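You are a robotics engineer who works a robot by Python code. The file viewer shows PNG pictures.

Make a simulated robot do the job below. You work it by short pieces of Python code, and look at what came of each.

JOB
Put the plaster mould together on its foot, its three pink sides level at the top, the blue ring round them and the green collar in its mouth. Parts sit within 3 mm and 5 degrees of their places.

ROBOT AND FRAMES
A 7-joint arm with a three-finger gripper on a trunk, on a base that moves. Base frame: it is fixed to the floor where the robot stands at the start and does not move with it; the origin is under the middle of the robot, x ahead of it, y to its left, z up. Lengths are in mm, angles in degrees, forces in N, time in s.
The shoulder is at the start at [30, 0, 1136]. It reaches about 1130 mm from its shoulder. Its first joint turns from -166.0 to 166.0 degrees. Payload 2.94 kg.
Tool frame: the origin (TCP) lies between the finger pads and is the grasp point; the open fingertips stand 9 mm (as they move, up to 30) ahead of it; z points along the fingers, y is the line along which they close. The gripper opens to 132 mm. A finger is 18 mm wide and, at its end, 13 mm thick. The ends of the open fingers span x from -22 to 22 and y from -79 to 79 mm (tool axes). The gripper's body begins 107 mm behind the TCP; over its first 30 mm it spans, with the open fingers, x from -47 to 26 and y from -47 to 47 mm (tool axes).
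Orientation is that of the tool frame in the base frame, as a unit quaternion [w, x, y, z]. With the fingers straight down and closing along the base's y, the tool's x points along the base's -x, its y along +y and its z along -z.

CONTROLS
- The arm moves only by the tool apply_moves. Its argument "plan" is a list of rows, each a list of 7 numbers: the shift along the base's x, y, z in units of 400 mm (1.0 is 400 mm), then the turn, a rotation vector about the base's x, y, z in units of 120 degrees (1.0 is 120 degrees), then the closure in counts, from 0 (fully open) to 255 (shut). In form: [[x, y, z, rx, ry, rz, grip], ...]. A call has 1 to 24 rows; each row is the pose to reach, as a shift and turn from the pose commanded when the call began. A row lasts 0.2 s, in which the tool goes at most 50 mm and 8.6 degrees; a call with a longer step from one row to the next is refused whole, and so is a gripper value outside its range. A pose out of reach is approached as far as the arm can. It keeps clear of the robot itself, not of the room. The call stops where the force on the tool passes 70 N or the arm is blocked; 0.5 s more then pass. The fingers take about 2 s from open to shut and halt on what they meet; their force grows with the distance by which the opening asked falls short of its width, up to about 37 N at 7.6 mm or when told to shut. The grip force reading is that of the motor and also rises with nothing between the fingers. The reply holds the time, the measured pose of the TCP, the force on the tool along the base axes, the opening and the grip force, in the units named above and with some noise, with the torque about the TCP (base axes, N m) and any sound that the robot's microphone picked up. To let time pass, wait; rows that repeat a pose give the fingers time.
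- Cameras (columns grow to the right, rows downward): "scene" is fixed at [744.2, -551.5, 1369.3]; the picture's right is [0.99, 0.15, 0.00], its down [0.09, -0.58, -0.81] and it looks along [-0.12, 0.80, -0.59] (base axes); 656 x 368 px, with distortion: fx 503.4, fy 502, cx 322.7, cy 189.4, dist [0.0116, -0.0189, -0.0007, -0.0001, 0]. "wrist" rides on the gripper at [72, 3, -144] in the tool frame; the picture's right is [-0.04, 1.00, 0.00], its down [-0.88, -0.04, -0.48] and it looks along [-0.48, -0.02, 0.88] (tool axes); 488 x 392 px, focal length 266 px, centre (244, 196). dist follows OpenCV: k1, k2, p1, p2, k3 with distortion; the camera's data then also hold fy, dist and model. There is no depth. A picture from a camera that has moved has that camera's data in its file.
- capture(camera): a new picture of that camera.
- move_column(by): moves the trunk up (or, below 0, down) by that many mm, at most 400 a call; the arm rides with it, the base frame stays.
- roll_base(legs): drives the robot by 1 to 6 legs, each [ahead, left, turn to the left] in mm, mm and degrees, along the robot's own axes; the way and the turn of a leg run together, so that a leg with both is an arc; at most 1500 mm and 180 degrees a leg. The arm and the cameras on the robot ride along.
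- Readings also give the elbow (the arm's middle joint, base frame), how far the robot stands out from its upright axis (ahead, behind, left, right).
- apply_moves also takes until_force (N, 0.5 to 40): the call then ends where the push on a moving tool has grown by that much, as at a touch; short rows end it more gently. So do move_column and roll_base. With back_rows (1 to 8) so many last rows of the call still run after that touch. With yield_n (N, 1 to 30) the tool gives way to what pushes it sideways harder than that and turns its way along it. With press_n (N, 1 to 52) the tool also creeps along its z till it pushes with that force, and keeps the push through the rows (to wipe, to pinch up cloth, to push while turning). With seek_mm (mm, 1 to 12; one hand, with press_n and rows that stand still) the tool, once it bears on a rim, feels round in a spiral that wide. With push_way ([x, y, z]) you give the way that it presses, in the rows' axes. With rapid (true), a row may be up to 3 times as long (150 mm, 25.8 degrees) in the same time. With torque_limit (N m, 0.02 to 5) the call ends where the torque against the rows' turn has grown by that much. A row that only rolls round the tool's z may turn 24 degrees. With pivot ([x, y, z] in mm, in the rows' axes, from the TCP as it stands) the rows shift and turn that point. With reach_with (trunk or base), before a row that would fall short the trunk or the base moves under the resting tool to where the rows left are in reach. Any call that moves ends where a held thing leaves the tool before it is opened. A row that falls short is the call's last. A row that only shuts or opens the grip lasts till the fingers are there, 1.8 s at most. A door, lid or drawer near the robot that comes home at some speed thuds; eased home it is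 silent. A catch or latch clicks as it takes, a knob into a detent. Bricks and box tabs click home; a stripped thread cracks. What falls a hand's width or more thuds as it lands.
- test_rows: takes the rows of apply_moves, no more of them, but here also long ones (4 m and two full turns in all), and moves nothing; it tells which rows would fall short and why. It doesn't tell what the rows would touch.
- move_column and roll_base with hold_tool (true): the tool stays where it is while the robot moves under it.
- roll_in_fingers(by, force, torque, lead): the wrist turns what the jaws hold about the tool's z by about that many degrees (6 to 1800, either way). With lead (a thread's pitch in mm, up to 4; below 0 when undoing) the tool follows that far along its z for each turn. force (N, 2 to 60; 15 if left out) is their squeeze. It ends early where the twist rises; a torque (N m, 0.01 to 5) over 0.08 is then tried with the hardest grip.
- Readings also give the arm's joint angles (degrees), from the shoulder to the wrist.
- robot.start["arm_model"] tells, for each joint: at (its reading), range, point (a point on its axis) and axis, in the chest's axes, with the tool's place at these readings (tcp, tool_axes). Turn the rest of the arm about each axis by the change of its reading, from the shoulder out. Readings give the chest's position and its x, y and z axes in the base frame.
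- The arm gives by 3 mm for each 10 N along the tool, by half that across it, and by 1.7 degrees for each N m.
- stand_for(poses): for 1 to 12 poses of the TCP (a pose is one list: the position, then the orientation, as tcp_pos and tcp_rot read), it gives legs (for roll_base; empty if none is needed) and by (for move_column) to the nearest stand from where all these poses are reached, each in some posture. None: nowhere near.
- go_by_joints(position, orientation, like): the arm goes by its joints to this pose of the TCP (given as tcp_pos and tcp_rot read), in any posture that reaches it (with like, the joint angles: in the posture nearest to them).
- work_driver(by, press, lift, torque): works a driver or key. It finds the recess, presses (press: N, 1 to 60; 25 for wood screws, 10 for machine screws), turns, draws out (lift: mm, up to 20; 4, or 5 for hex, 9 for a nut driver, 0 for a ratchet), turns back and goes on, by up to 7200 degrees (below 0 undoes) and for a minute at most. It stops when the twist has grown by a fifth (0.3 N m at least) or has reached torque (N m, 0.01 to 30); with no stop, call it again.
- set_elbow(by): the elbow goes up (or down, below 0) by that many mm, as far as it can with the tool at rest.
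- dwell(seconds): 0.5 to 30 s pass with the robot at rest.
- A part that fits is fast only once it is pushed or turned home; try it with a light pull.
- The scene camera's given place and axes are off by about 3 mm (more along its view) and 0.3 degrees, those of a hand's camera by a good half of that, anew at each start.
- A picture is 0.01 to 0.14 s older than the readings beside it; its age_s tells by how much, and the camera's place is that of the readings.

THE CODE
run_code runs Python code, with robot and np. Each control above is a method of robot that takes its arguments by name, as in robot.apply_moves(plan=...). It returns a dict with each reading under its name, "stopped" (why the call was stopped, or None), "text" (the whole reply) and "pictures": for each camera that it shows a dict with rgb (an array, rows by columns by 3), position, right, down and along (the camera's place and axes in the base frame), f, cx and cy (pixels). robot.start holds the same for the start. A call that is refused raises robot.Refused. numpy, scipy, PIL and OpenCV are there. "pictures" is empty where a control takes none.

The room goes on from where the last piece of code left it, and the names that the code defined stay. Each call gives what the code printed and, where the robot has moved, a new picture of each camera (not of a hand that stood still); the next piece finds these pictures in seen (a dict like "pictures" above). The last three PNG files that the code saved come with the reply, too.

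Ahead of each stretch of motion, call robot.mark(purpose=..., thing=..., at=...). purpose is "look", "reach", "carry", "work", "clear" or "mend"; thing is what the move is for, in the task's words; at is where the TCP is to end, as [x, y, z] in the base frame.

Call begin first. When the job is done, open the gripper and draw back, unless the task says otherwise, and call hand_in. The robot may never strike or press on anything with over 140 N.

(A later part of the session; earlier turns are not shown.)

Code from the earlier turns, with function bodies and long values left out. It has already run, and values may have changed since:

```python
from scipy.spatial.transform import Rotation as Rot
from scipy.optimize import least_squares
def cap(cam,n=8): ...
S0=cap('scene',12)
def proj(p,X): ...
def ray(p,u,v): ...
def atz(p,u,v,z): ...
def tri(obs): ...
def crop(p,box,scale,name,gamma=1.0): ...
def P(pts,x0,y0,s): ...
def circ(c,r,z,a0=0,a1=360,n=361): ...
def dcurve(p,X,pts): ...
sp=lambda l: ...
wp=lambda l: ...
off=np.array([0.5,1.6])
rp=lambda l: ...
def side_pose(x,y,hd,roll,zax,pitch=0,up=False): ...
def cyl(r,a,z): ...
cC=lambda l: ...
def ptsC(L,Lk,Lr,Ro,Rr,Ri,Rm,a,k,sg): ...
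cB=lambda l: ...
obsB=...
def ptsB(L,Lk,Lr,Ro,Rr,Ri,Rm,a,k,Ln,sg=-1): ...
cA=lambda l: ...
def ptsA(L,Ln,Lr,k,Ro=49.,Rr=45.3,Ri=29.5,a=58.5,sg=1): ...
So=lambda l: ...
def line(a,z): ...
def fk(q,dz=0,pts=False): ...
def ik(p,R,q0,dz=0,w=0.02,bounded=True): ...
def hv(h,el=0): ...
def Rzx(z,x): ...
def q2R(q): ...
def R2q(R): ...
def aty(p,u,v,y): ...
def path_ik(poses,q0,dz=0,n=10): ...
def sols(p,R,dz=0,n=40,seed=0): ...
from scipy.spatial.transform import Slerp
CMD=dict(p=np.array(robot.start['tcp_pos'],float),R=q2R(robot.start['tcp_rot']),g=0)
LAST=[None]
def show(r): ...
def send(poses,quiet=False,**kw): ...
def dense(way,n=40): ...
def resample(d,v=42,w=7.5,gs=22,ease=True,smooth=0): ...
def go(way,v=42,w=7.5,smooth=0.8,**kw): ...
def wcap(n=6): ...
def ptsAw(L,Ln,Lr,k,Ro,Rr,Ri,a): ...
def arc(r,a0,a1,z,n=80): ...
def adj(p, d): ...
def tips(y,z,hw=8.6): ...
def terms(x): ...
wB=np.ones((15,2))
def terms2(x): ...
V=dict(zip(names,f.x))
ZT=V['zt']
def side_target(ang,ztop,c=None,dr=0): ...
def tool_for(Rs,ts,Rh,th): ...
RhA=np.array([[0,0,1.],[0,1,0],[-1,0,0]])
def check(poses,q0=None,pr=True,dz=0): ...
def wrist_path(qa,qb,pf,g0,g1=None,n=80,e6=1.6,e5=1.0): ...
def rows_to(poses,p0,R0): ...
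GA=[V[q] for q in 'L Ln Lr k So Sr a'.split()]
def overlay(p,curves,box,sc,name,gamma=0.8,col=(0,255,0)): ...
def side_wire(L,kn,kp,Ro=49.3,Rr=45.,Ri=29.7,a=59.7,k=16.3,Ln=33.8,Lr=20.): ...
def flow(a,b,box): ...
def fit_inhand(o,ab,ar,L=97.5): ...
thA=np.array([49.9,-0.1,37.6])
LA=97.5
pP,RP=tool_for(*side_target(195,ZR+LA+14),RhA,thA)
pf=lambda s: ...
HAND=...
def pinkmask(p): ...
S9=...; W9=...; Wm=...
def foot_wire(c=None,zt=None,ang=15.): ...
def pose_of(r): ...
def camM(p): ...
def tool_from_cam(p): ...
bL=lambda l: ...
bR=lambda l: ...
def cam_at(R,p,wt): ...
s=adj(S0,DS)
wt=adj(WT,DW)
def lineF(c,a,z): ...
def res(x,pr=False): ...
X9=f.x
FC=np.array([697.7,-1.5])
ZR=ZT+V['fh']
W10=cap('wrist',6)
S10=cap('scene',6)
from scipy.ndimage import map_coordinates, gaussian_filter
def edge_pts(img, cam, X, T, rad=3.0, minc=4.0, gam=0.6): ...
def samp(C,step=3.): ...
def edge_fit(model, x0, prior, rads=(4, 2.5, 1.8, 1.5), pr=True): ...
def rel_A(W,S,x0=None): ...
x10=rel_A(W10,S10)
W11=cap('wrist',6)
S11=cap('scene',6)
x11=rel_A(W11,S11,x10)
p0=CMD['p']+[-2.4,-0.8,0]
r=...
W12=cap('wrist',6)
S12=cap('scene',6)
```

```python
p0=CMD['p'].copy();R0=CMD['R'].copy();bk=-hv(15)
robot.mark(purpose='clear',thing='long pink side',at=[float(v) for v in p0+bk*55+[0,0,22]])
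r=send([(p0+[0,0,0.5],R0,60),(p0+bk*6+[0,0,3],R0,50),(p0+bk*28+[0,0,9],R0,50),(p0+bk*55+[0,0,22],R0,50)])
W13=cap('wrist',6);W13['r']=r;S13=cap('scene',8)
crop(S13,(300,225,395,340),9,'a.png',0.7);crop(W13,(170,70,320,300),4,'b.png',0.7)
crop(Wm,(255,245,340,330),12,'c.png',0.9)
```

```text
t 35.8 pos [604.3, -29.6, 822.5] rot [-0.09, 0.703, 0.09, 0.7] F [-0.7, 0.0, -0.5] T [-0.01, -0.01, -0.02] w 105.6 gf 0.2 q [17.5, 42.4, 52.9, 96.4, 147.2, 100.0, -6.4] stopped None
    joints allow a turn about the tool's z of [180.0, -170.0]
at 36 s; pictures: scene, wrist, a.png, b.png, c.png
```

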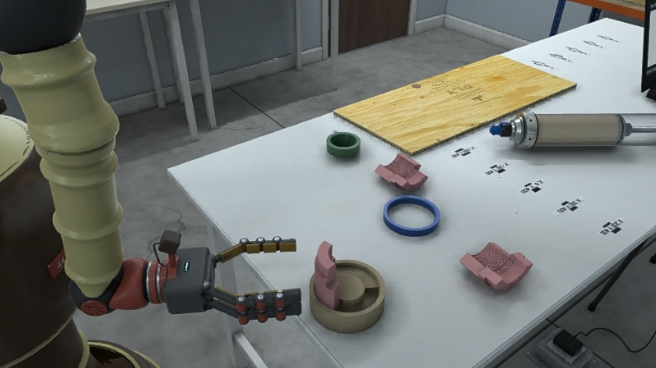

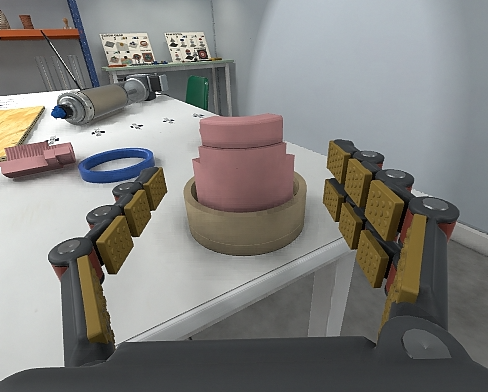

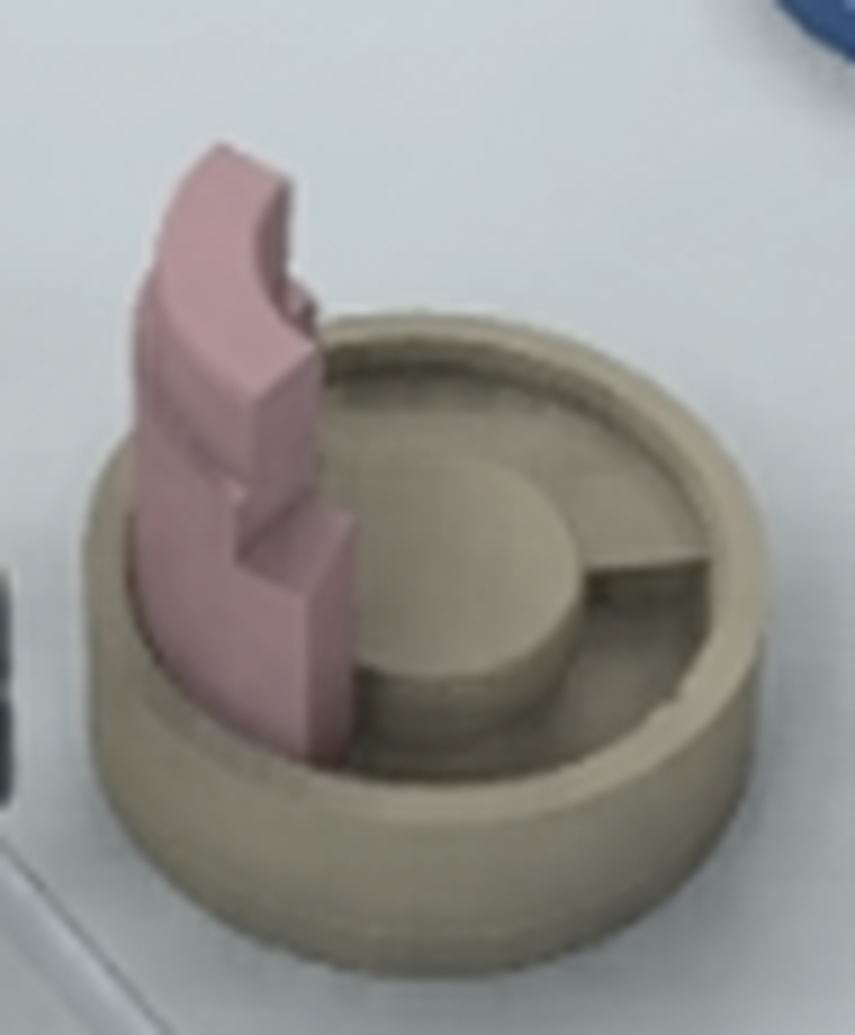

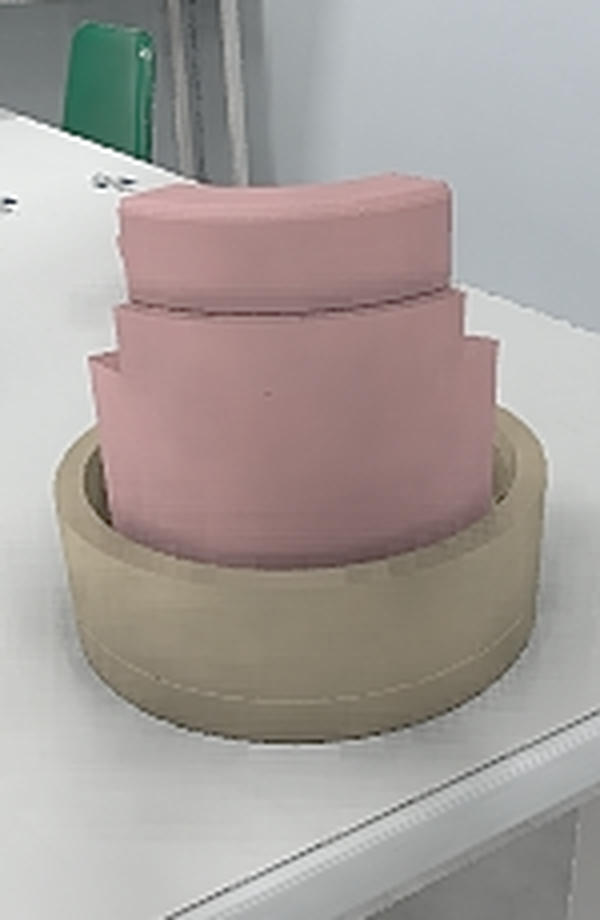

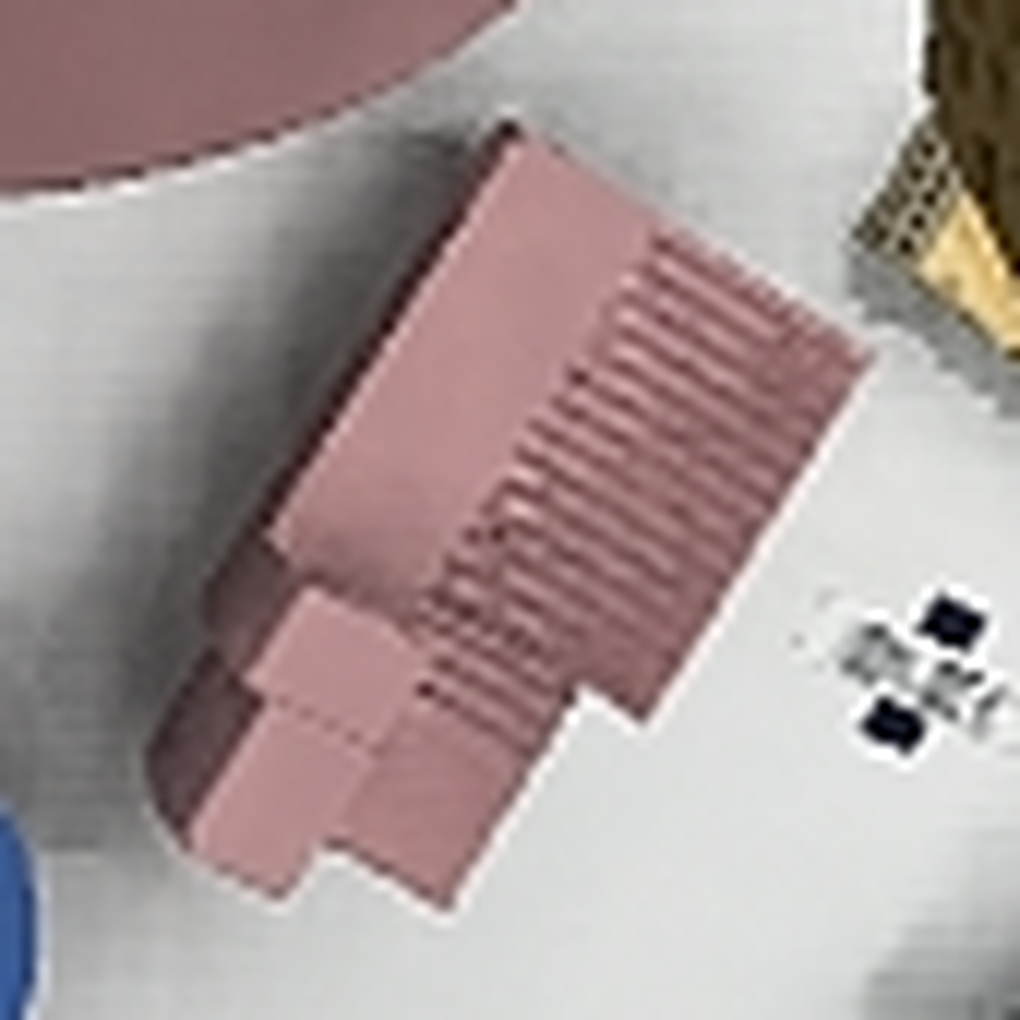

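```python
Rm_,pm_=pose_of(Wm['r']);wm=cam_at(Rm_,pm_,wt)
oBm=P([(520,130),(278,533),(315,588),(420,640),(247,680),(268,695),(190,835),(280,903),(878,355),(645,722),(450,912),(378,748)],255,245,12)
def ptsBm(L,Ro,Rr,Ri,a,k,Le,Lb):
    return np.array([cyl(Ro,-a,-L),cyl(Ro,-a,-Le),cyl(Ro,-a-k,-Lb),cyl(Ri,-a-k,-Lb),cyl(Ro,-a-k,-20),cyl(Rr,-a-k,-20),cyl(Rr,-a-k,-1),cyl(Ri,-a-k,0),cyl(Ri,a,-L),cyl(Ri,a,-Le),cyl(Ri,a-k,0),cyl(Ri,-a-k,-20)])
def ptsBs(L,Ro,Rr,Ri,a,k,Le,Lb):
    return np.array([cyl(Ro,-a,-L),cyl(Ri,-a,-L),cyl(Ro,-a-k,-Lb),cyl(Ri,-a-k,-Lb),cyl(Ro,-a-k,-20),cyl(Rr,-a-k,-20),cyl(Rr,-a-k,-1),cyl(Ri,-a-k,0),cyl(Ri,a,-L),cyl(Ro,a,-L),cyl(Ri,a,-Le),cyl(Ro,a,-Le),cyl(Ri,a-k,-Lb),cyl(Rr,a-k,0),cyl(Ri,a-k,0)])
def res(x):
    R,t=side_pose(*x[:4],ZT+49.3);sh=(x[4],49.3,45,29.7)+tuple(x[5:9])
    w=dict(wm);w['position']=wm['position']+x[9:12]
    return np.concatenate([(proj(w,ptsBm(*sh)@R.T+t)-oBm).ravel(),((proj(s,ptsBs(*sh)@R.T+t)-(obsB-off))*wB).ravel(),x[9:12]/5])
f=least_squares(res,[801,320,-45,8,89,59.7,16.3,35,33,0,0,0],loss='soft_l1',f_scale=0.6);print('B',f.x,f.fun);XB=f.x
J=f.jac;print(np.sqrt(np.diag(np.linalg.inv(J.T@J)))*0.4)
# foot and A now
fc=lambda c:[samp(circ(c,V['Ro'],ZR,-100,100)),samp(circ(c,V['Ri'],ZR,-130,100)),samp(circ(c,V['Ro'],ZT,-140,-30)),samp(circ(c,27.3,ZR-2,-100,30))]
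def model(x): return [(S13['f32'],s,X,T) for X,T in fc(x)]
x=edge_fit(model,FC,[9,9]);print('foot now',x)
def model(x): return [(S0['f32'],s,X,T) for X,T in fc(x)]
x0_=edge_fit(model,FC,[9,9]);print('foot before',x0_);FC1=FC+x-x0_
oA=P([(220,142),(290,180),(318,350),(252,405),(237,560),(305,593),(355,517),(315,497),(235,500)],300,225,9)
def res(x):
    R,t=side_target(x[0],x[1],FC1+x[6:8]);a,k,Le,Lb=x[2:6]
    X=np.array([cyl(44.5,-(a-k),0),cyl(29.7,-(a-k),0),cyl(29.7,a-k,0),cyl(44.5,a-k,0),cyl(49.3,a-k,-Lb),cyl(49.3,a,-Le),cyl(29.7,a,-Le),cyl(29.7,a-k,-Lb),cyl(49.3,a-k,-20)])
    return np.concatenate([(proj(s,X@R.T+t)-oA).ravel(),x[6:8]/2,[(a-59.7)/2]])
f=least_squares(res,[195,851,60,16,35,33,0,0]);print('A',f.x,f.fun,'top over rim',f.x[1]-ZR)
```

```text
B [802.63 323.58 -44.72   9.9   89.14  57.63  16.98  33.5   33.16   0.63  -0.05  -0.51] [ 0.4   0.08 -0.27 -0.34 -0.33 -0.61  1.37  0.99  0.16 -0.02  0.76  0.02 -0.21  0.3   0.23 -0.37 -0.4  -0.07 -0.15  0.39 -0.57 -0.19 -0.2   0.13 -0.16  0.58
 -0.22  0.1  -0.71  0.76  0.57 -0.21  0.27 -0.   -0.11 -0.16  0.08  0.09 -0.03  0.16 -0.79 -0.34  0.99  0.29 -0.   -0.   -0.35 -0.26 -0.   -0.   -0.06 -0.1
  0.79 -1.5   0.13 -0.01 -0.1 ]
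[0.33 0.82 0.32 0.66 0.57 0.85 0.84 0.55 0.66 1.43 1.1  0.87]
fit [697.04  -2.47] med res 0.19 n 192
foot now [697.04  -2.47]
fit [698.17  -1.93] med res 0.2 n 194
foot before [698.17  -1.93]
A [193.88 852.16  59.39  15.93  33.22  33.46  -0.4   -0.04] [ 0.2   0.14  0.05 -0.02 -0.25  0.06  0.37 -0.59 -0.2   0.16  0.08  0.25  0.05 -0.25 -0.18 -0.17  0.03  0.43 -0.2  -0.02 -0.16] top over rim 70.51412177217901
at 36 s; pictures: none, as the robot has not moved
```

```python
FC=FC1.copy()
def B_grip(XB,beta=15.,zc=-61.,depth=10.):
    R,t=side_pose(*XB[:4],ZT+49.3);b=np.radians(beta)
    Rl=Rzx([np.cos(b),0,-np.sin(b)],[np.sin(b),0,np.cos(b)]);pl=np.array([25.,0,zc])-(23.5-depth)*Rl[:,2]
    return R@pl+t,R@Rl,Rl.T,-Rl.T@pl
pB,RB,RhB,thB=B_grip(XB);print(pB,RB,thB)
print('tips over table',(np.array([[x,y,z] for x in(-22,22) for y,z in((43,23.5),(56,23.5),(48,21),(61,21))])@RB.T+pB)[:,2]-ZT)
pre=pB-55*RB[:,2]
qn=np.array(LAST[0]['joint angles'])
qB,e=ik(pre,RB,np.array([-20,35,28,65,0,50,-110.]));print(qB,e)
pS=CMD['p'].copy()
pf=lambda s:pS+(pre-pS)*(s**1.3)+np.array([-45*np.sin(np.pi*s**0.9),25*np.sin(np.pi*s),70*np.sin(np.pi*s**0.75)])
def wrist_path2(qa,qb,pf,g0,g1=None,n=80,f6=lambda s:s):
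    out=[];q=np.array(qa,float);g1=g0 if g1 is None else g1
    dp0=CMD['p']-fk(qa)[0]
    for s_ in np.linspace(0,1,n+1)[1:]:
        qq=qa+(qb-qa)*s_;qq[5]=qa[5]+(qb[5]-qa[5])*f6(s_)
        def res(x):
            z=qq.copy();z[[0,1,3]]=x;return fk(z)[0]+dp0*(1-s_)-pf(s_)
        x=least_squares(res,q[[0,1,3]]).x;q=qq.copy();q[[0,1,3]]=x
        out.append((pf(s_),fk(q)[1],g0+(g1-g0)*s_,q.copy()))
    return out
wp_=wrist_path2(qn,qB,pf,50,62,f6=lambda s:1-(1-s)**2)
poses=resample([(CMD['p'],CMD['R'],50)]+[w[:3] for w in wp_],v=42,w=8.0,smooth=0.9);print(len(poses))
for w in wp_[3::6]:
    X=HAND@w[1].T+w[0];d=np.linalg.norm(X[:,:2]-FC,axis=1)
    print(w[0].round(0),w[1][:,2],w[3].round(0),'wrist',fk(w[3],pts=True)[2][5].round(0),'clear of mould',np.maximum(d-60,X[:,2]-853).min().round(0))
idx=np.unique(np.linspace(0,len(poses)-1,23).round().astype(int))
print(robot.test_rows(plan=rows_to([poses[i] for i in idx]+[(pB,RB,62)],CMD['p'],CMD['R']))['text'])
```

```text
[763.22 365.51 780.27] [[ 0.72 -0.69 -0.07]
 [-0.65 -0.7   0.3 ]
 [-0.25 -0.17 -0.95]] [ 52.45   0.   -26.44]
tips over table [13.38 11.14 14.9  12.66  2.16 -0.08  3.68  1.44]
[ -19.51   60.02   17.61   41.97   20.66   59.86 -127.45] 0.008323170391497428
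35
[597. -17. 846.] [ 0.94  0.34 -0.03] [ 19.  38.  51. 101. 141.  96. -12.] wrist [ 343. -107.  858.] clear of mould 22.0
[593.   6. 867.] [ 0.88  0.47 -0.07] [ 21.  35.  48. 103. 131.  91. -22.] wrist [ 356. -120.  889.] clear of mould 7.0
[593.  33. 881.] [ 0.79  0.61 -0.1 ] [ 21.  33.  46. 103. 122.  86. -31.] wrist [ 380. -130.  911.] clear of mould 34.0
[596.  61. 890.] [ 0.67  0.73 -0.14] [ 20.  32.  43. 101. 112.  81. -40.] wrist [ 416. -135.  930.] clear of mould 56.0
[602.  90. 895.] [ 0.52  0.83 -0.19] [ 17.  33.  41.  98. 103.  77. -49.] wrist [ 462. -133.  949.] clear of mould 74.0
[612. 120. 896.] [ 0.36  0.89 -0.26] [ 14.  33.  38.  93.  93.  73. -58.] wrist [ 514. -120.  969.] clear of mould 39.0
[625. 150. 894.] [ 0.2   0.91 -0.36] [ 10.  35.  35.  88.  84.  70. -67.] wrist [570. -95. 991.] clear of mould 36.0
[640. 180. 889.] [ 0.06  0.89 -0.46] [  6.  37.  33.  81.  74.  67. -76.] wrist [ 623.  -58. 1014.] clear of mould 38.0
[658. 209. 882.] [-0.05  0.82 -0.57] [  1.  40.  30.  75.  65.  65. -85.] wrist [ 671.  -11. 1036.] clear of mould 46.0
[679. 239. 873.] [-0.12  0.73 -0.68] [ -4.  43.  27.  68.  55.  63. -94.] wrist [ 711.   44. 1055.] clear of mould 44.0
[701. 269. 863.] [-0.15  0.62 -0.77] [  -8.   47.   25.   61.   46.   61. -103.] wrist [ 742.  104. 1071.] clear of mould 52.0
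[725. 298. 852.] [-0.15  0.5  -0.85] [ -13.   51.   22.   54.   36.   60. -112.] wrist [ 765.  165. 1081.] clear of mould 94.0
[750. 329. 840.] [-0.11  0.38 -0.92] [ -17.   56.   19.   47.   27.   60. -121.] wrist [ 779.  228. 1087.] clear of mould 149.0
every row is in reach
at 36 s; pictures: scene, wrist
```

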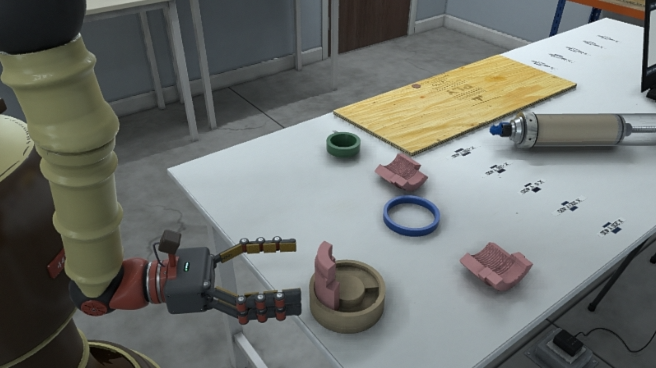

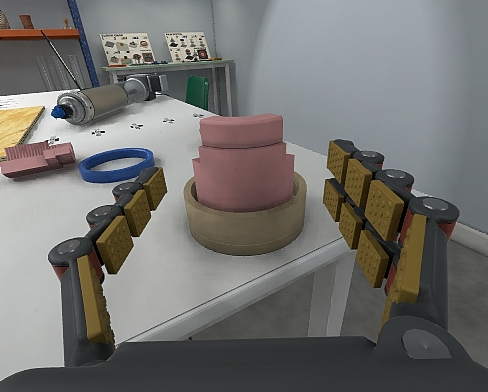

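```python
def hand_pts(w):
    h=w/2;o=[]
    for z in np.linspace(30 if w<60 else 24,-60,6):
        o+=[[x,y,z] for x in(-24,0,24) for y in(h,h+20)]+[[x,y,z] for x in(-11,11) for y in(-h,-h-20)]
    o+=[[x,y,z] for x in(-50,0,28) for y in(-48,0,48) for z in(-105,-140,-165)]+[[x,y,z] for x in(55,100) for y in(-22,22) for z in(-130,-180)]
    o+=[[55*np.cos(a),55*np.sin(a),z] for a in np.linspace(0,6.28,9)[:-1] for z in(-200,-240,-280,-315)]
    return np.array(o)
def clear(poses,obs,extra=None):
    out=[]
    for p,R,g in poses:
        H=hand_pts(132.2*(1-g/255))
        if extra is not None: H=np.vstack([H,extra])
        X=H@R.T+p
        out.append([np.hypot(np.maximum(np.linalg.norm(X[:,:2]-c,axis=1)-r_,0),np.maximum(X[:,2]-z,0)).min() for c,r_,z in obs]+[X[:,2].min()-ZT])
    return np.array(out).round(0)
pf=lambda s:pS+(pre-pS)*(s**1.3)+np.array([-50*np.sin(np.pi*s**0.75),25*np.sin(np.pi*s),85*np.sin(np.pi*s**0.62)])
wp_=wrist_path2(qn,qB,pf,50,62,f6=lambda s:1-(1-s)**2)
poses=resample([(CMD['p'],CMD['R'],50)]+[w[:3] for w in wp_],v=42,w=8.0,smooth=0.9);print(len(poses))
cl=clear(poses,[(FC,50,853),(np.array([633.7,457]),40,774)]);print(cl.T)
idx=np.unique(np.linspace(0,len(poses)-1,24).round().astype(int))
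t_=robot.test_rows(plan=rows_to([poses[i] for i in idx],CMD['p'],CMD['R']))['text'];print(t_)
if t_.startswith('every') and cl[:,0].min()>18:
    robot.mark(purpose='reach',thing='middle pink side',at=[float(v) for v in pB])
    r=send(poses[:18]);Wn=cap('wrist',2);Wn['r']=r
    if not r['stopped']: r=send(poses[18:])
    W14=cap('wrist',8);W14['r']=r;S14=cap('scene',6)
    crop(W14,(150,50,350,260),5,'a.png',0.9)
```

```text
35
[[ 42.  36.  32.  38.  47.  56.  65.  74.  84.  94.  85.  72.  57.  46.  41.  44.  50.  50.  55.  62.  64.  70.  61.  55.  55.  62.  75.  90. 102. 119. 140.
  164. 189. 217. 223.]
 [371. 366. 359. 351. 343. 336. 329. 322. 316. 310. 304. 298. 292. 286. 278. 270. 263. 253. 242. 231. 219. 208. 196. 185. 174. 163. 153. 143. 134. 126. 119.
  114. 111. 109. 109.]
 [ 46.  73.  86.  95. 101. 105. 109. 105. 102.  98.  95.  92.  89.  87.  86.  84.  81.  79.  78.  77.  76.  76.  77.  77.  78.  79.  80.  81.  81.  78.  70.
   63.  57.  51.  49.]]
every row is in reach
t 40.0 pos [635.9, 172.4, 897.4] rot [0.091, -0.058, 0.845, 0.523] F [0.2, 0.1, 0.1] T [0.0, -0.01, -0.02] w 103.6 gf 0.0 q [6.7, 30.3, 42.2, 77.8, 76.1, 68.0, -72.0] stopped None
    joints allow a turn about the tool's z of [250.0, -110.0]
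t 44.9 pos [767.5, 349.2, 833.0] rot [-0.13, 0.918, -0.366, -0.085] F [0.0, -0.3, 0.0] T [0.0, -0.02, -0.03] w 100.0 gf 0.2 q [-19.6, 54.9, 26.1, 37.9, 20.6, 59.7, -127.3] stopped None
    joints allow a turn about the tool's z of [300.0, -40.0]
at 45 s; pictures: scene, wrist, a.png
```

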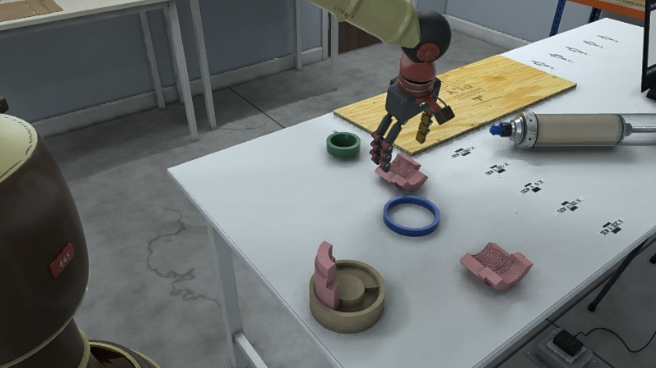

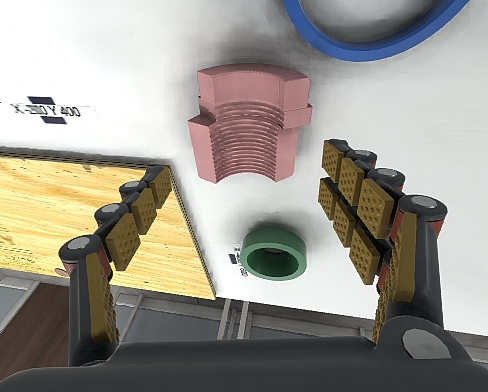

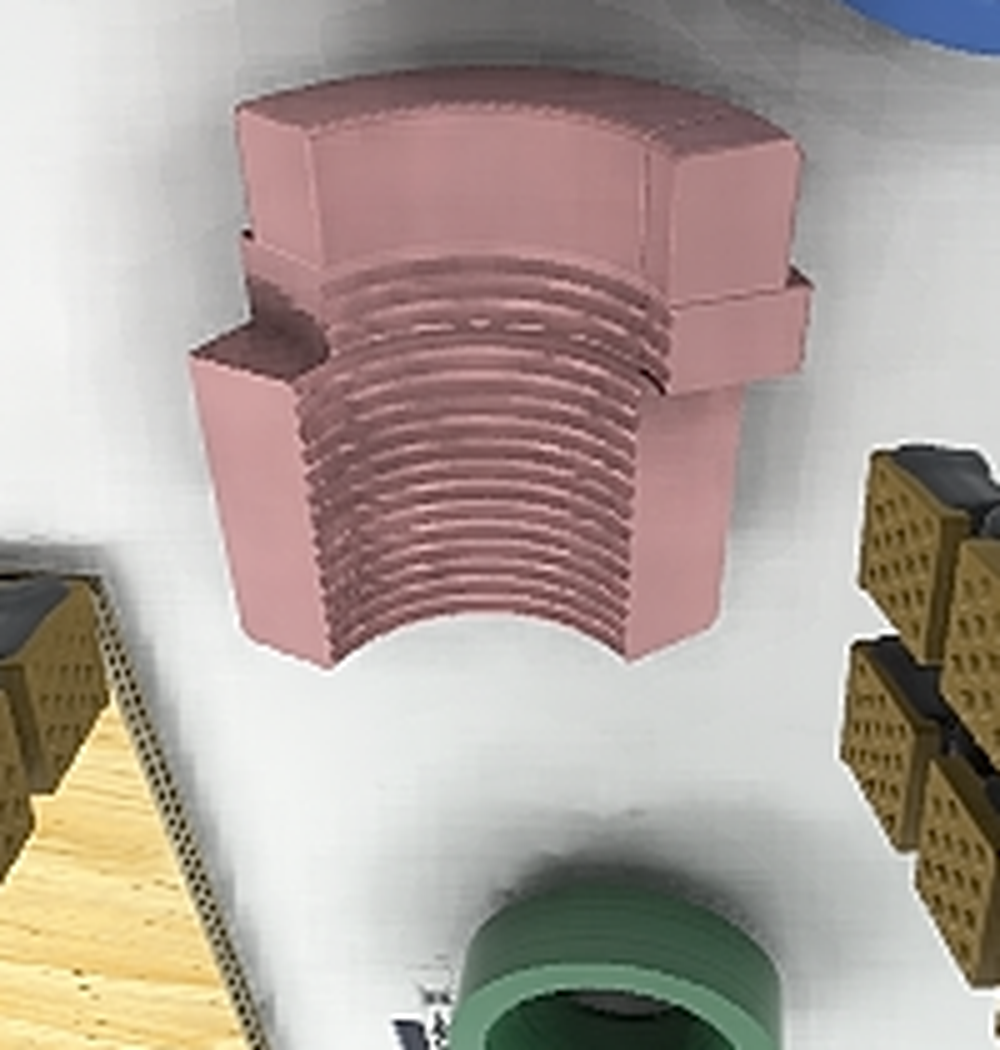

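```python
crop(W14,(180,55,320,190),8,'a.png',0.9)
oB14=P([(236,110),(312,132),(241,234),(190,353),(293,383),(330,668),(243,632),(675,160),(802,150),(811,285),(790,287),(671,308),(803,371),(669,393),(627,662),(720,622)],150,50,5)
def ptsB14(L,Ro,Rr,Ri,a,k,Le,Rm,Lr):
    return np.array([cyl(Rr,a-k,-1),cyl(Rm,a-k,0),cyl(Ro,a-k,-Lr),cyl(Ro,a,-Le),cyl(Ri,a,-Le),cyl(Ri,a,-L),cyl(Ro,a,-L+1),cyl(Rm,-a-k,0),cyl(Rr,-a-k,-1),cyl(Ro,-a-k,-Lr),cyl(Rr,-a-k,-Lr),cyl(Rm,-a-k,-Lr),cyl(Ro,-a-k,-Le),cyl(Ri,-a-k,-Le),cyl(Ri,-a,-L),cyl(Ro,-a,-L+1)])
R14,p14=pose_of(W14['r']);w14=cam_at(R14,p14,wt)
def res(x):
    R,t=side_pose(*x[:4],x[4],pitch=x[5]);sh=(x[6],49.3)+tuple(x[7:14])
    return np.concatenate([(proj(w14,ptsB14(*sh)@R.T+t)-oB14).ravel(),[(x[4]-ZT-49.3)/5,x[5]/0.7,(2*49.3*np.sin(np.radians(x[9]))-85.9)/1]])
f=least_squares(res,[802,323,-45,9,792,0,89,45,29.7,59.7,16.3,33.3,29.7,20],loss='soft_l1',f_scale=0.6);print('B',f.x,f.fun);XB2=f.x
J=f.jac;print(np.sqrt(np.diag(np.linalg.inv(J.T@J)))*0.4)
R_,t_=side_pose(*XB2[:4],XB2[4],pitch=XB2[5])
overlay(w14|{'rgb':W14['rgb']},[c@R_.T+t_ for c in side_wire(XB2[6],1,-1,49.3,XB2[7],XB2[8],XB2[9],XB2[10],XB2[11],XB2[13])],(180,55,320,190),8,'b.png')
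print(tool_from_cam(W14)[1]-p14)
```

```text
B [804.24 323.63 -45.     9.28 790.81   0.1   88.93  45.5   29.64  60.23  16.32  32.87  28.26  19.48] [-0.04  0.41 -0.2   0.18 -0.13 -0.05 -0.29 -0.29 -0.04 -0.72  0.83  0.21  0.24  0.03  0.33 -0.36  0.69 -0.06  0.5   0.02 -0.53  0.38 -0.82 -0.36 -0.46  0.68
  0.26  0.29  0.08 -0.03 -0.22 -0.39 -0.25  0.14 -0.31]
[0.26 0.41 0.2  0.38 1.08 0.26 0.59 0.34 0.24 0.41 0.5  0.31 0.28 0.23]
[-2.03  0.38  0.09]
at 45 s; pictures: a.png, b.png
```

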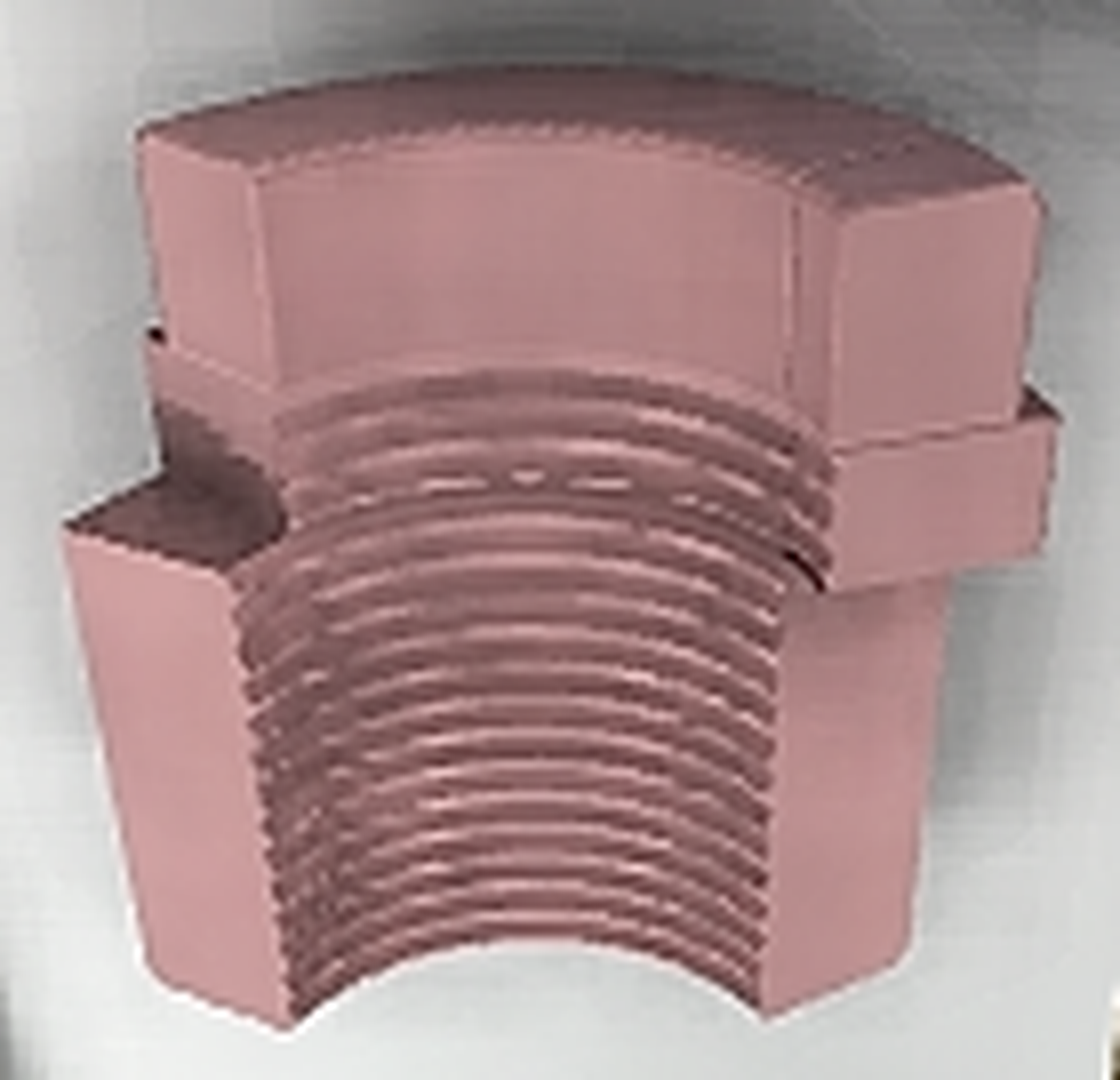

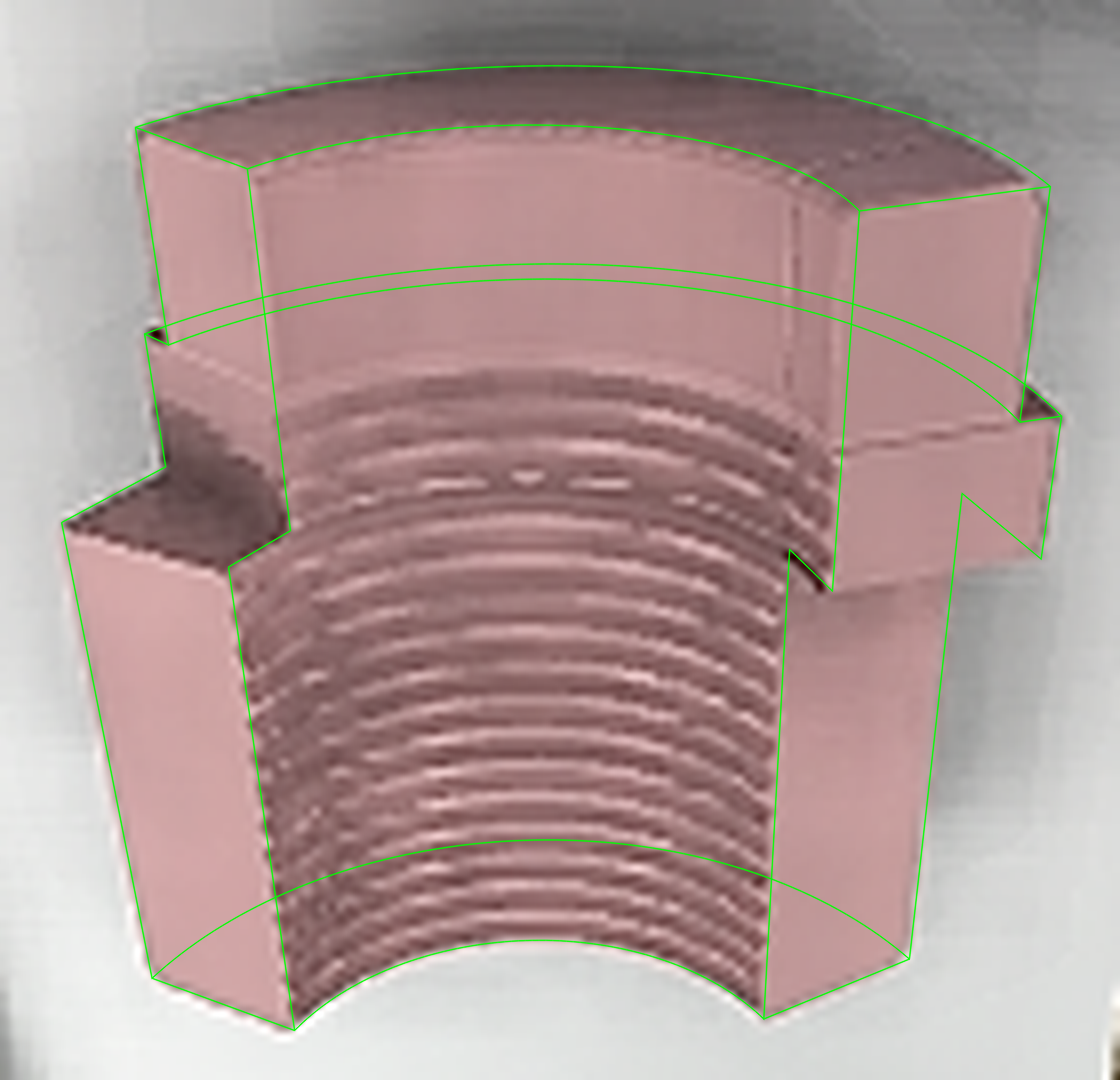

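```python
SH=dict(Ro=49.3,Rr=45.3,Ri=29.6,a=60.,k=16.3,Ln=33.1,Lr=19.7);RM=28.3;LB=89.
def B_grip2(X,beta=15.,zc=-61.,depth=9.):
    R,t=side_pose(*X[:4],X[4]);b=np.radians(beta)
    Rl=Rzx([np.cos(b),0,-np.sin(b)],[np.sin(b),0,np.cos(b)]);pl=np.array([24.65,0,zc])-(23.5-depth)*Rl[:,2]
    return R@pl+t,R@Rl,Rl.T,-Rl.T@pl
pB,RB,RhB,thB=B_grip2(XB2);print(pB,thB,'board corner',atz(w14,169,160,ZT))
e=CMD['p']-p14;print(e)
r=go([(pB+e-30*RB[:,2],RB,66),(pB+e-6*RB[:,2],RB,68)],v=20)
W15=cap('wrist',6);W15['r']=r
def B_edges(L=LB):
    Ro,Rr,Ri,a,k,Ln,Lr=SH.values()
    return [arc(Rr-.5,-a-k+4,a-k-4,0),arc(Ri,-a+5,a-5,-L),[cyl(Rr,a-k,-2),cyl(Rr,a-k,-18)],[cyl(Rr,-a-k,-2),cyl(Rr,-a-k,-18)],[cyl(Ro,-a-k,-21),cyl(Ro,-a-k,-32)],
      [cyl(Ro,a,-Ln-2),cyl(Ro,a,-L+4)],[cyl(Ro,-a,-Ln-10),cyl(Ro,-a,-L+4)],[cyl(Ri+1,a,-L),cyl(Ro-3,a,-L)],[cyl(Ri+1,-a,-L),cyl(Ro-3,-a,-L)],
      [cyl(Ri+1,a,-Ln),cyl(Ro-1,a,-Ln)],[cyl(Ro,a-1,-Ln),cyl(Ro,a-k+1,-Ln)],[cyl(RM+2,-a-k,0),cyl(Rr-2,-a-k,0)],[cyl(RM+2,a-k,0),cyl(Rr-2,a-k,0)],[cyl(Ri+1,-a-k,-Ln),cyl(Ro-1,-a-k,-Ln)]]
def fit_hand(W,edges,Rh,th,prior=(5,5,5,3,3,3),rads=(5,3,2,1.5),piv=np.array([30,0,-45.])):
    E=[samp(c,2.) for c in edges];c0=Rh@piv+th
    def pose(x):
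        R=Rot.from_rotvec(np.radians(x[3:6])).as_matrix()@Rh;return R,c0+x[:3]-R@piv
    def model(x):
        R,t=pose(x);return [(W['f32'],wt,X@R.T+t,T@R.T) for X,T in E]
    return pose(edge_fit(model,np.zeros(6),prior,rads))
def ov_hand(W,wire,Rh,th,box,sc,name,gamma=0.8): overlay(wt|{'rgb':W['rgb']},[np.array(c)@Rh.T+th for c in wire],box,sc,name,gamma)
Rt_,pt_=pose_of(r);R_,t_=side_pose(*XB2[:4],XB2[4])
Rh,th=fit_hand(W15,B_edges(),Rt_.T@R_,Rt_.T@(t_-pt_))
print('grip centre in tool',Rh@[24.65,0,-61]+th,'want [0,0,14.5]; rot err',np.degrees(Rot.from_matrix(Rh@RhB.T).as_rotvec()))
ov_hand(W15,side_wire(LB,1,-1,**SH),Rh,th,(140,40,350,250),5,'a.png')
```

```text
[764.97 365.32 780.3 ] [ 52.54   0.   -25.1 ] board corner [799.65 453.84 742.75]
[-0.59 -0.2  -0.4 ]
t 46.6 pos [764.9, 364.1, 786.0] rot [-0.124, 0.916, -0.37, -0.089] F [0.4, -1.0, 0.6] T [-0.03, 0.02, -0.01] w 96.7 gf 0.0 q [-20.7, 60.8, 24.7, 34.8, 20.6, 58.7, -126.1] stopped None
    joints allow a turn about the tool's z of [300.0, -40.0]
fit [ 0.08  1.15 -0.13  0.18  0.46 -0.19] med res 0.16 n 183
grip centre in tool [ 0.75  1.25 20.29] want [0,0,14.5]; rot err [ 0.12  0.4  -0.4 ]
at 47 s; pictures: scene, wrist, a.png
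```

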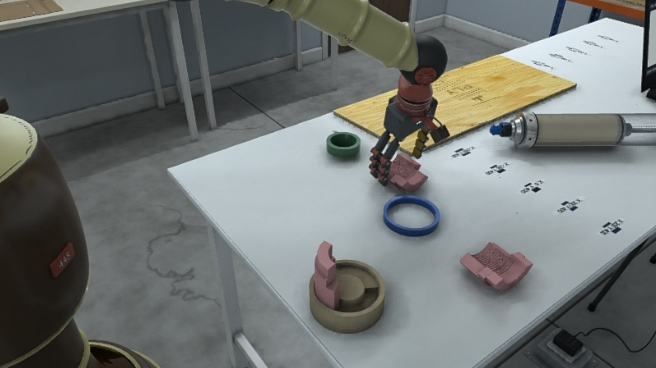

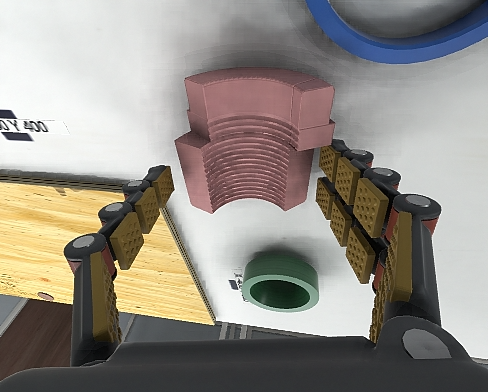

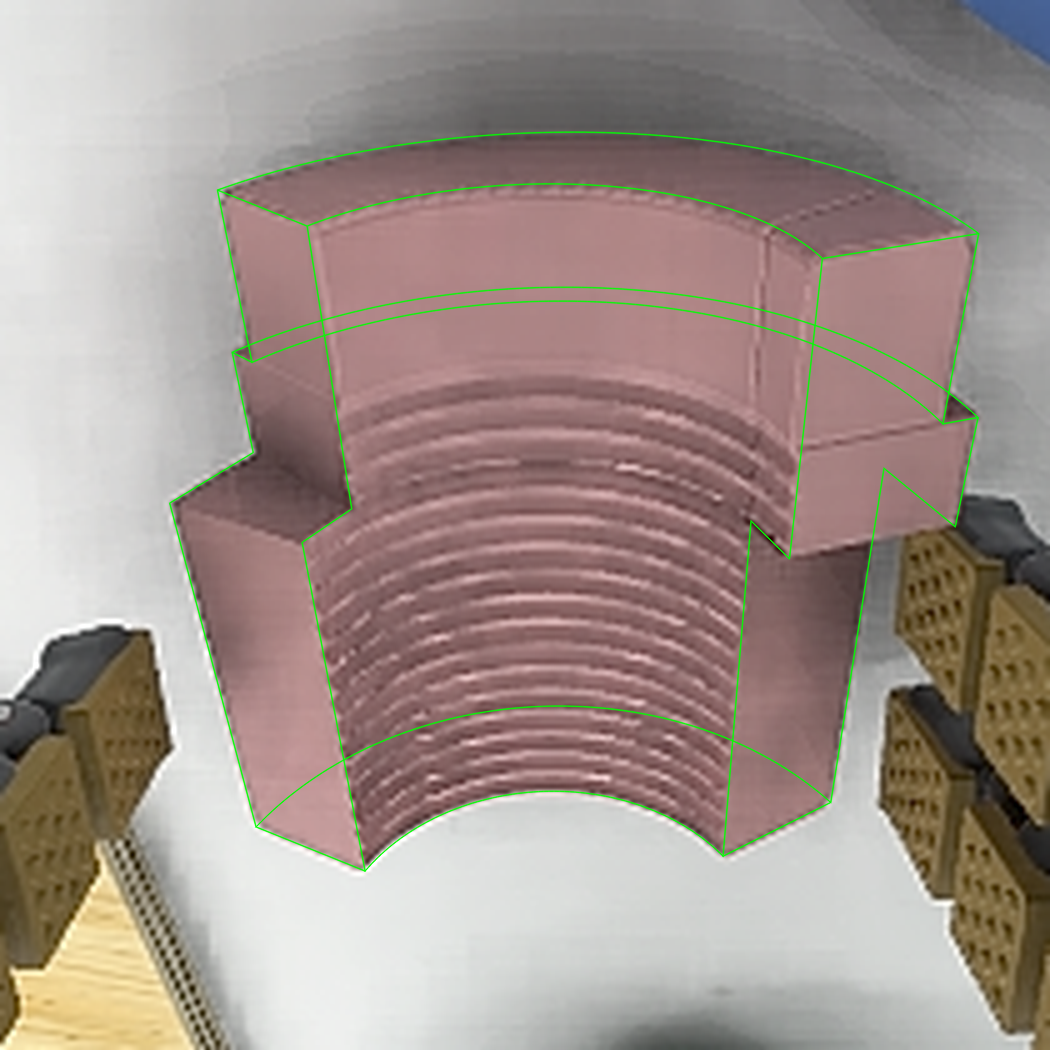

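```python
p0=CMD['p']+RB@np.array([0.3,1.2,5.8])
r=send([(CMD['p']+RB@np.array([0.3,1.2,3]),RB,72),(p0,RB,74)],until_force=4)
p0=CMD['p'].copy()
r=send([(p0,RB,112),(p0,RB,112),(p0,RB,112)])
W16=cap('wrist',3);W16['r']=r
Rh1,th1=fit_hand(W16,B_edges(),RhB,thB+[0.5,0,0])
gc=Rh1@[24.65,0,-61]+th1;er=np.degrees(Rot.from_matrix(Rh1@RhB.T).as_rotvec());print('grip centre',gc,'rot err',er)
if 84<r['width']<88 and np.abs(er).max()<3:
    r=send([(p0+[0,0,4],RB,112),(p0+[0,0,12],RB,112),(p0+[0,0,12],RB,112),(p0+[0,0,12],RB,112)])
W17=cap('wrist',4);W17['r']=r
Rh2,th2=fit_hand(W17,B_edges(),Rh1,th1)
print('grip centre',Rh2@[24.65,0,-61]+th2,'rot err',np.degrees(Rot.from_matrix(Rh2@RhB.T).as_rotvec()))
ov_hand(W17,side_wire(LB,1,-1,**SH),Rh2,th2,(140,40,350,250),5,'a.png')
```

```text
t 47.7 pos [762.9, 364.5, 780.0] rot [-0.125, 0.917, -0.37, -0.086] F [-0.4, 0.1, 0.3] T [0.0, 0.02, 0.0] w 93.8 gf 0.0 q [-20.8, 60.8, 25.1, 35.0, 20.6, 57.7, -126.2] stopped None
    joints allow a turn about the tool's z of [300.0, -40.0]
t 49.1 pos [764.4, 366.3, 780.4] rot [-0.124, 0.917, -0.37, -0.086] F [0.5, -1.3, 1.2] T [0.02, 0.01, 0.0] w 85.5 gf 37.5 q [-20.8, 61.0, 25.0, 34.9, 20.5, 57.9, -126.0] stopped None
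    mean force [0.31, -0.19, 0.48]
    joints allow a turn about the tool's z of [300.0, -40.0]
fit [-0.33 -0.26 -0.24 -0.32  0.07 -0.4 ] med res 0.18 n 184
grip centre [ 0.17 -0.15 14.28] rot err [-0.32  0.07 -0.4 ]
t 50.1 pos [764.9, 364.4, 791.0] rot [-0.124, 0.917, -0.37, -0.087] F [-0.1, -0.2, -1.7] T [0.01, -0.01, 0.01] w 85.5 gf 36.6 q [-20.8, 59.8, 25.0, 35.5, 20.4, 58.5, -125.9] stopped None
    mean force [-0.22, 0.22, -1.16]
    joints allow a turn about the tool's z of [300.0, -40.0]
fit [-0.01  0.05 -0.06  0.12  0.03  0.03] med res 0.16 n 182
grip centre [ 0.16 -0.11 14.23] rot err [-0.2   0.11 -0.37]
at 50 s; pictures: scene, wrist, a.png
```

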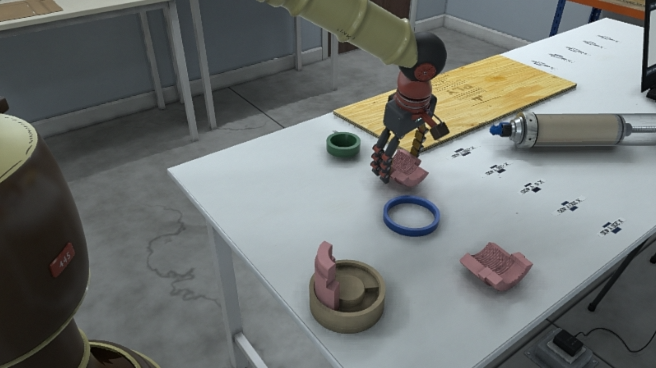

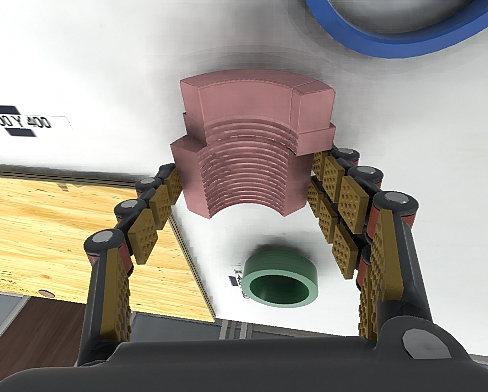

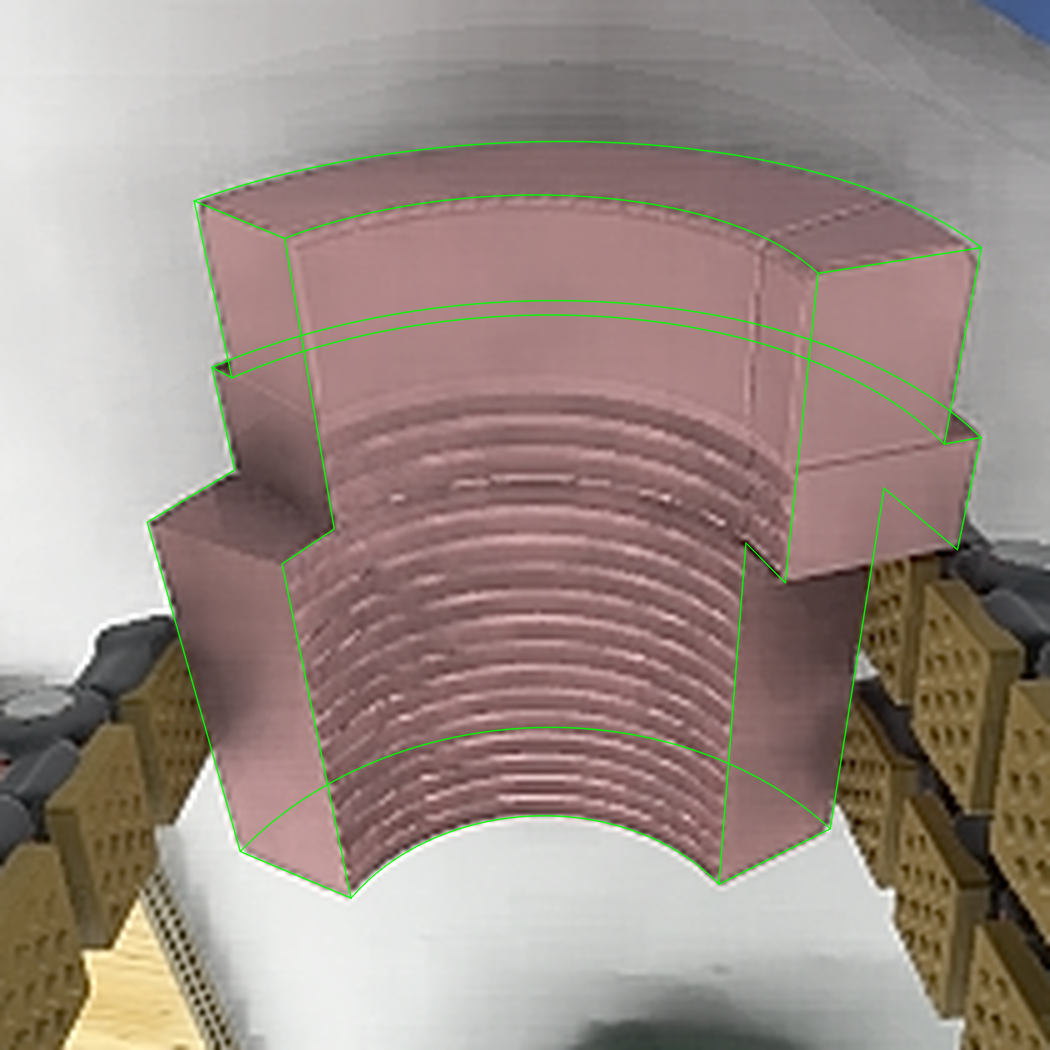

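```python
RhB2,thB2=Rh2,th2
SB=np.array([655.,160.])
Rs,ts=side_target(315,742.3+LB,SB)
pD,RD=tool_for(Rs,ts,RhB2,thB2);print(pD,RD)
PB_=np.concatenate(side_wire(LB,1,-1,**SH))@RhB2.T+thB2
pc=CMD['p'].copy()
Rmid=Slerp([0,1],Rot.from_matrix([RB,RD]))([0.55]).as_matrix()[0]
way=[(pc+[-3,-4,18],RB,112),((pc+pD)/2+[0,0,52],Rmid,112),(pD+[0,0,26],RD,112),(pD+[0,0,9],RD,112)]
poses=resample(dense(way),v=26,w=6.5,smooth=1.2);print(len(poses))
OB=[(FC,60,853),(np.array([633.7,457]),40,774),(np.array([795,232]),55,758)]
print(clear(poses,OB,PB_).T)
qs=check(poses,pr=False);print(np.round(qs[::3]+qs[-1:]))
X=hand_pts(85.5)@RD.T+pD;print('lowest',np.sort(X[:,2]-742.3)[:8])
print(robot.test_rows(plan=rows_to(poses[:24],CMD['p'],CMD['R']))['text'])
```

```text
[662.58 152.2  773.85] [[ 0.18 -0.71  0.69]
 [-0.19 -0.71 -0.68]
 [ 0.97 -0.01 -0.26]]
17
[[222. 216. 213. 202. 189. 177. 165. 154. 139. 124. 108.  92.  78.  66.  55.  48.  47.]
 [ 87.  94. 101. 108. 114. 121. 129. 138. 138. 130. 122. 118. 115. 112. 113. 120. 121.]
 [ 24.  27.  31.  35.  42.  47.  41.  36.  33.  30.  28.  28.  31.  36.  38.  43.  40.]
 [ 22.  27.  29.  30.  31.  33.  35.  38.  40.  39.  36.  33.  31.  28.  25.  20.   9.]]
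[[ -21.   61.   24.   35.   20.   60. -126.]
 [ -24.   46.   33.   47.    1.   46. -113.]
 [ -29.   36.   43.   53.  -29.   40.  -86.]
 [ -33.   29.   55.   53.  -58.   45.  -59.]
 [ -36.   29.   65.   51.  -79.   57.  -39.]
 [ -37.   36.   70.   47.  -91.   73.  -28.]
 [ -37.   38.   70.   46.  -91.   73.  -27.]]
lowest [ 1.68  1.83  6.06  6.2  10.3  10.44 10.58 10.64]
every row is in reach
at 50 s; pictures: scene, wrist
```

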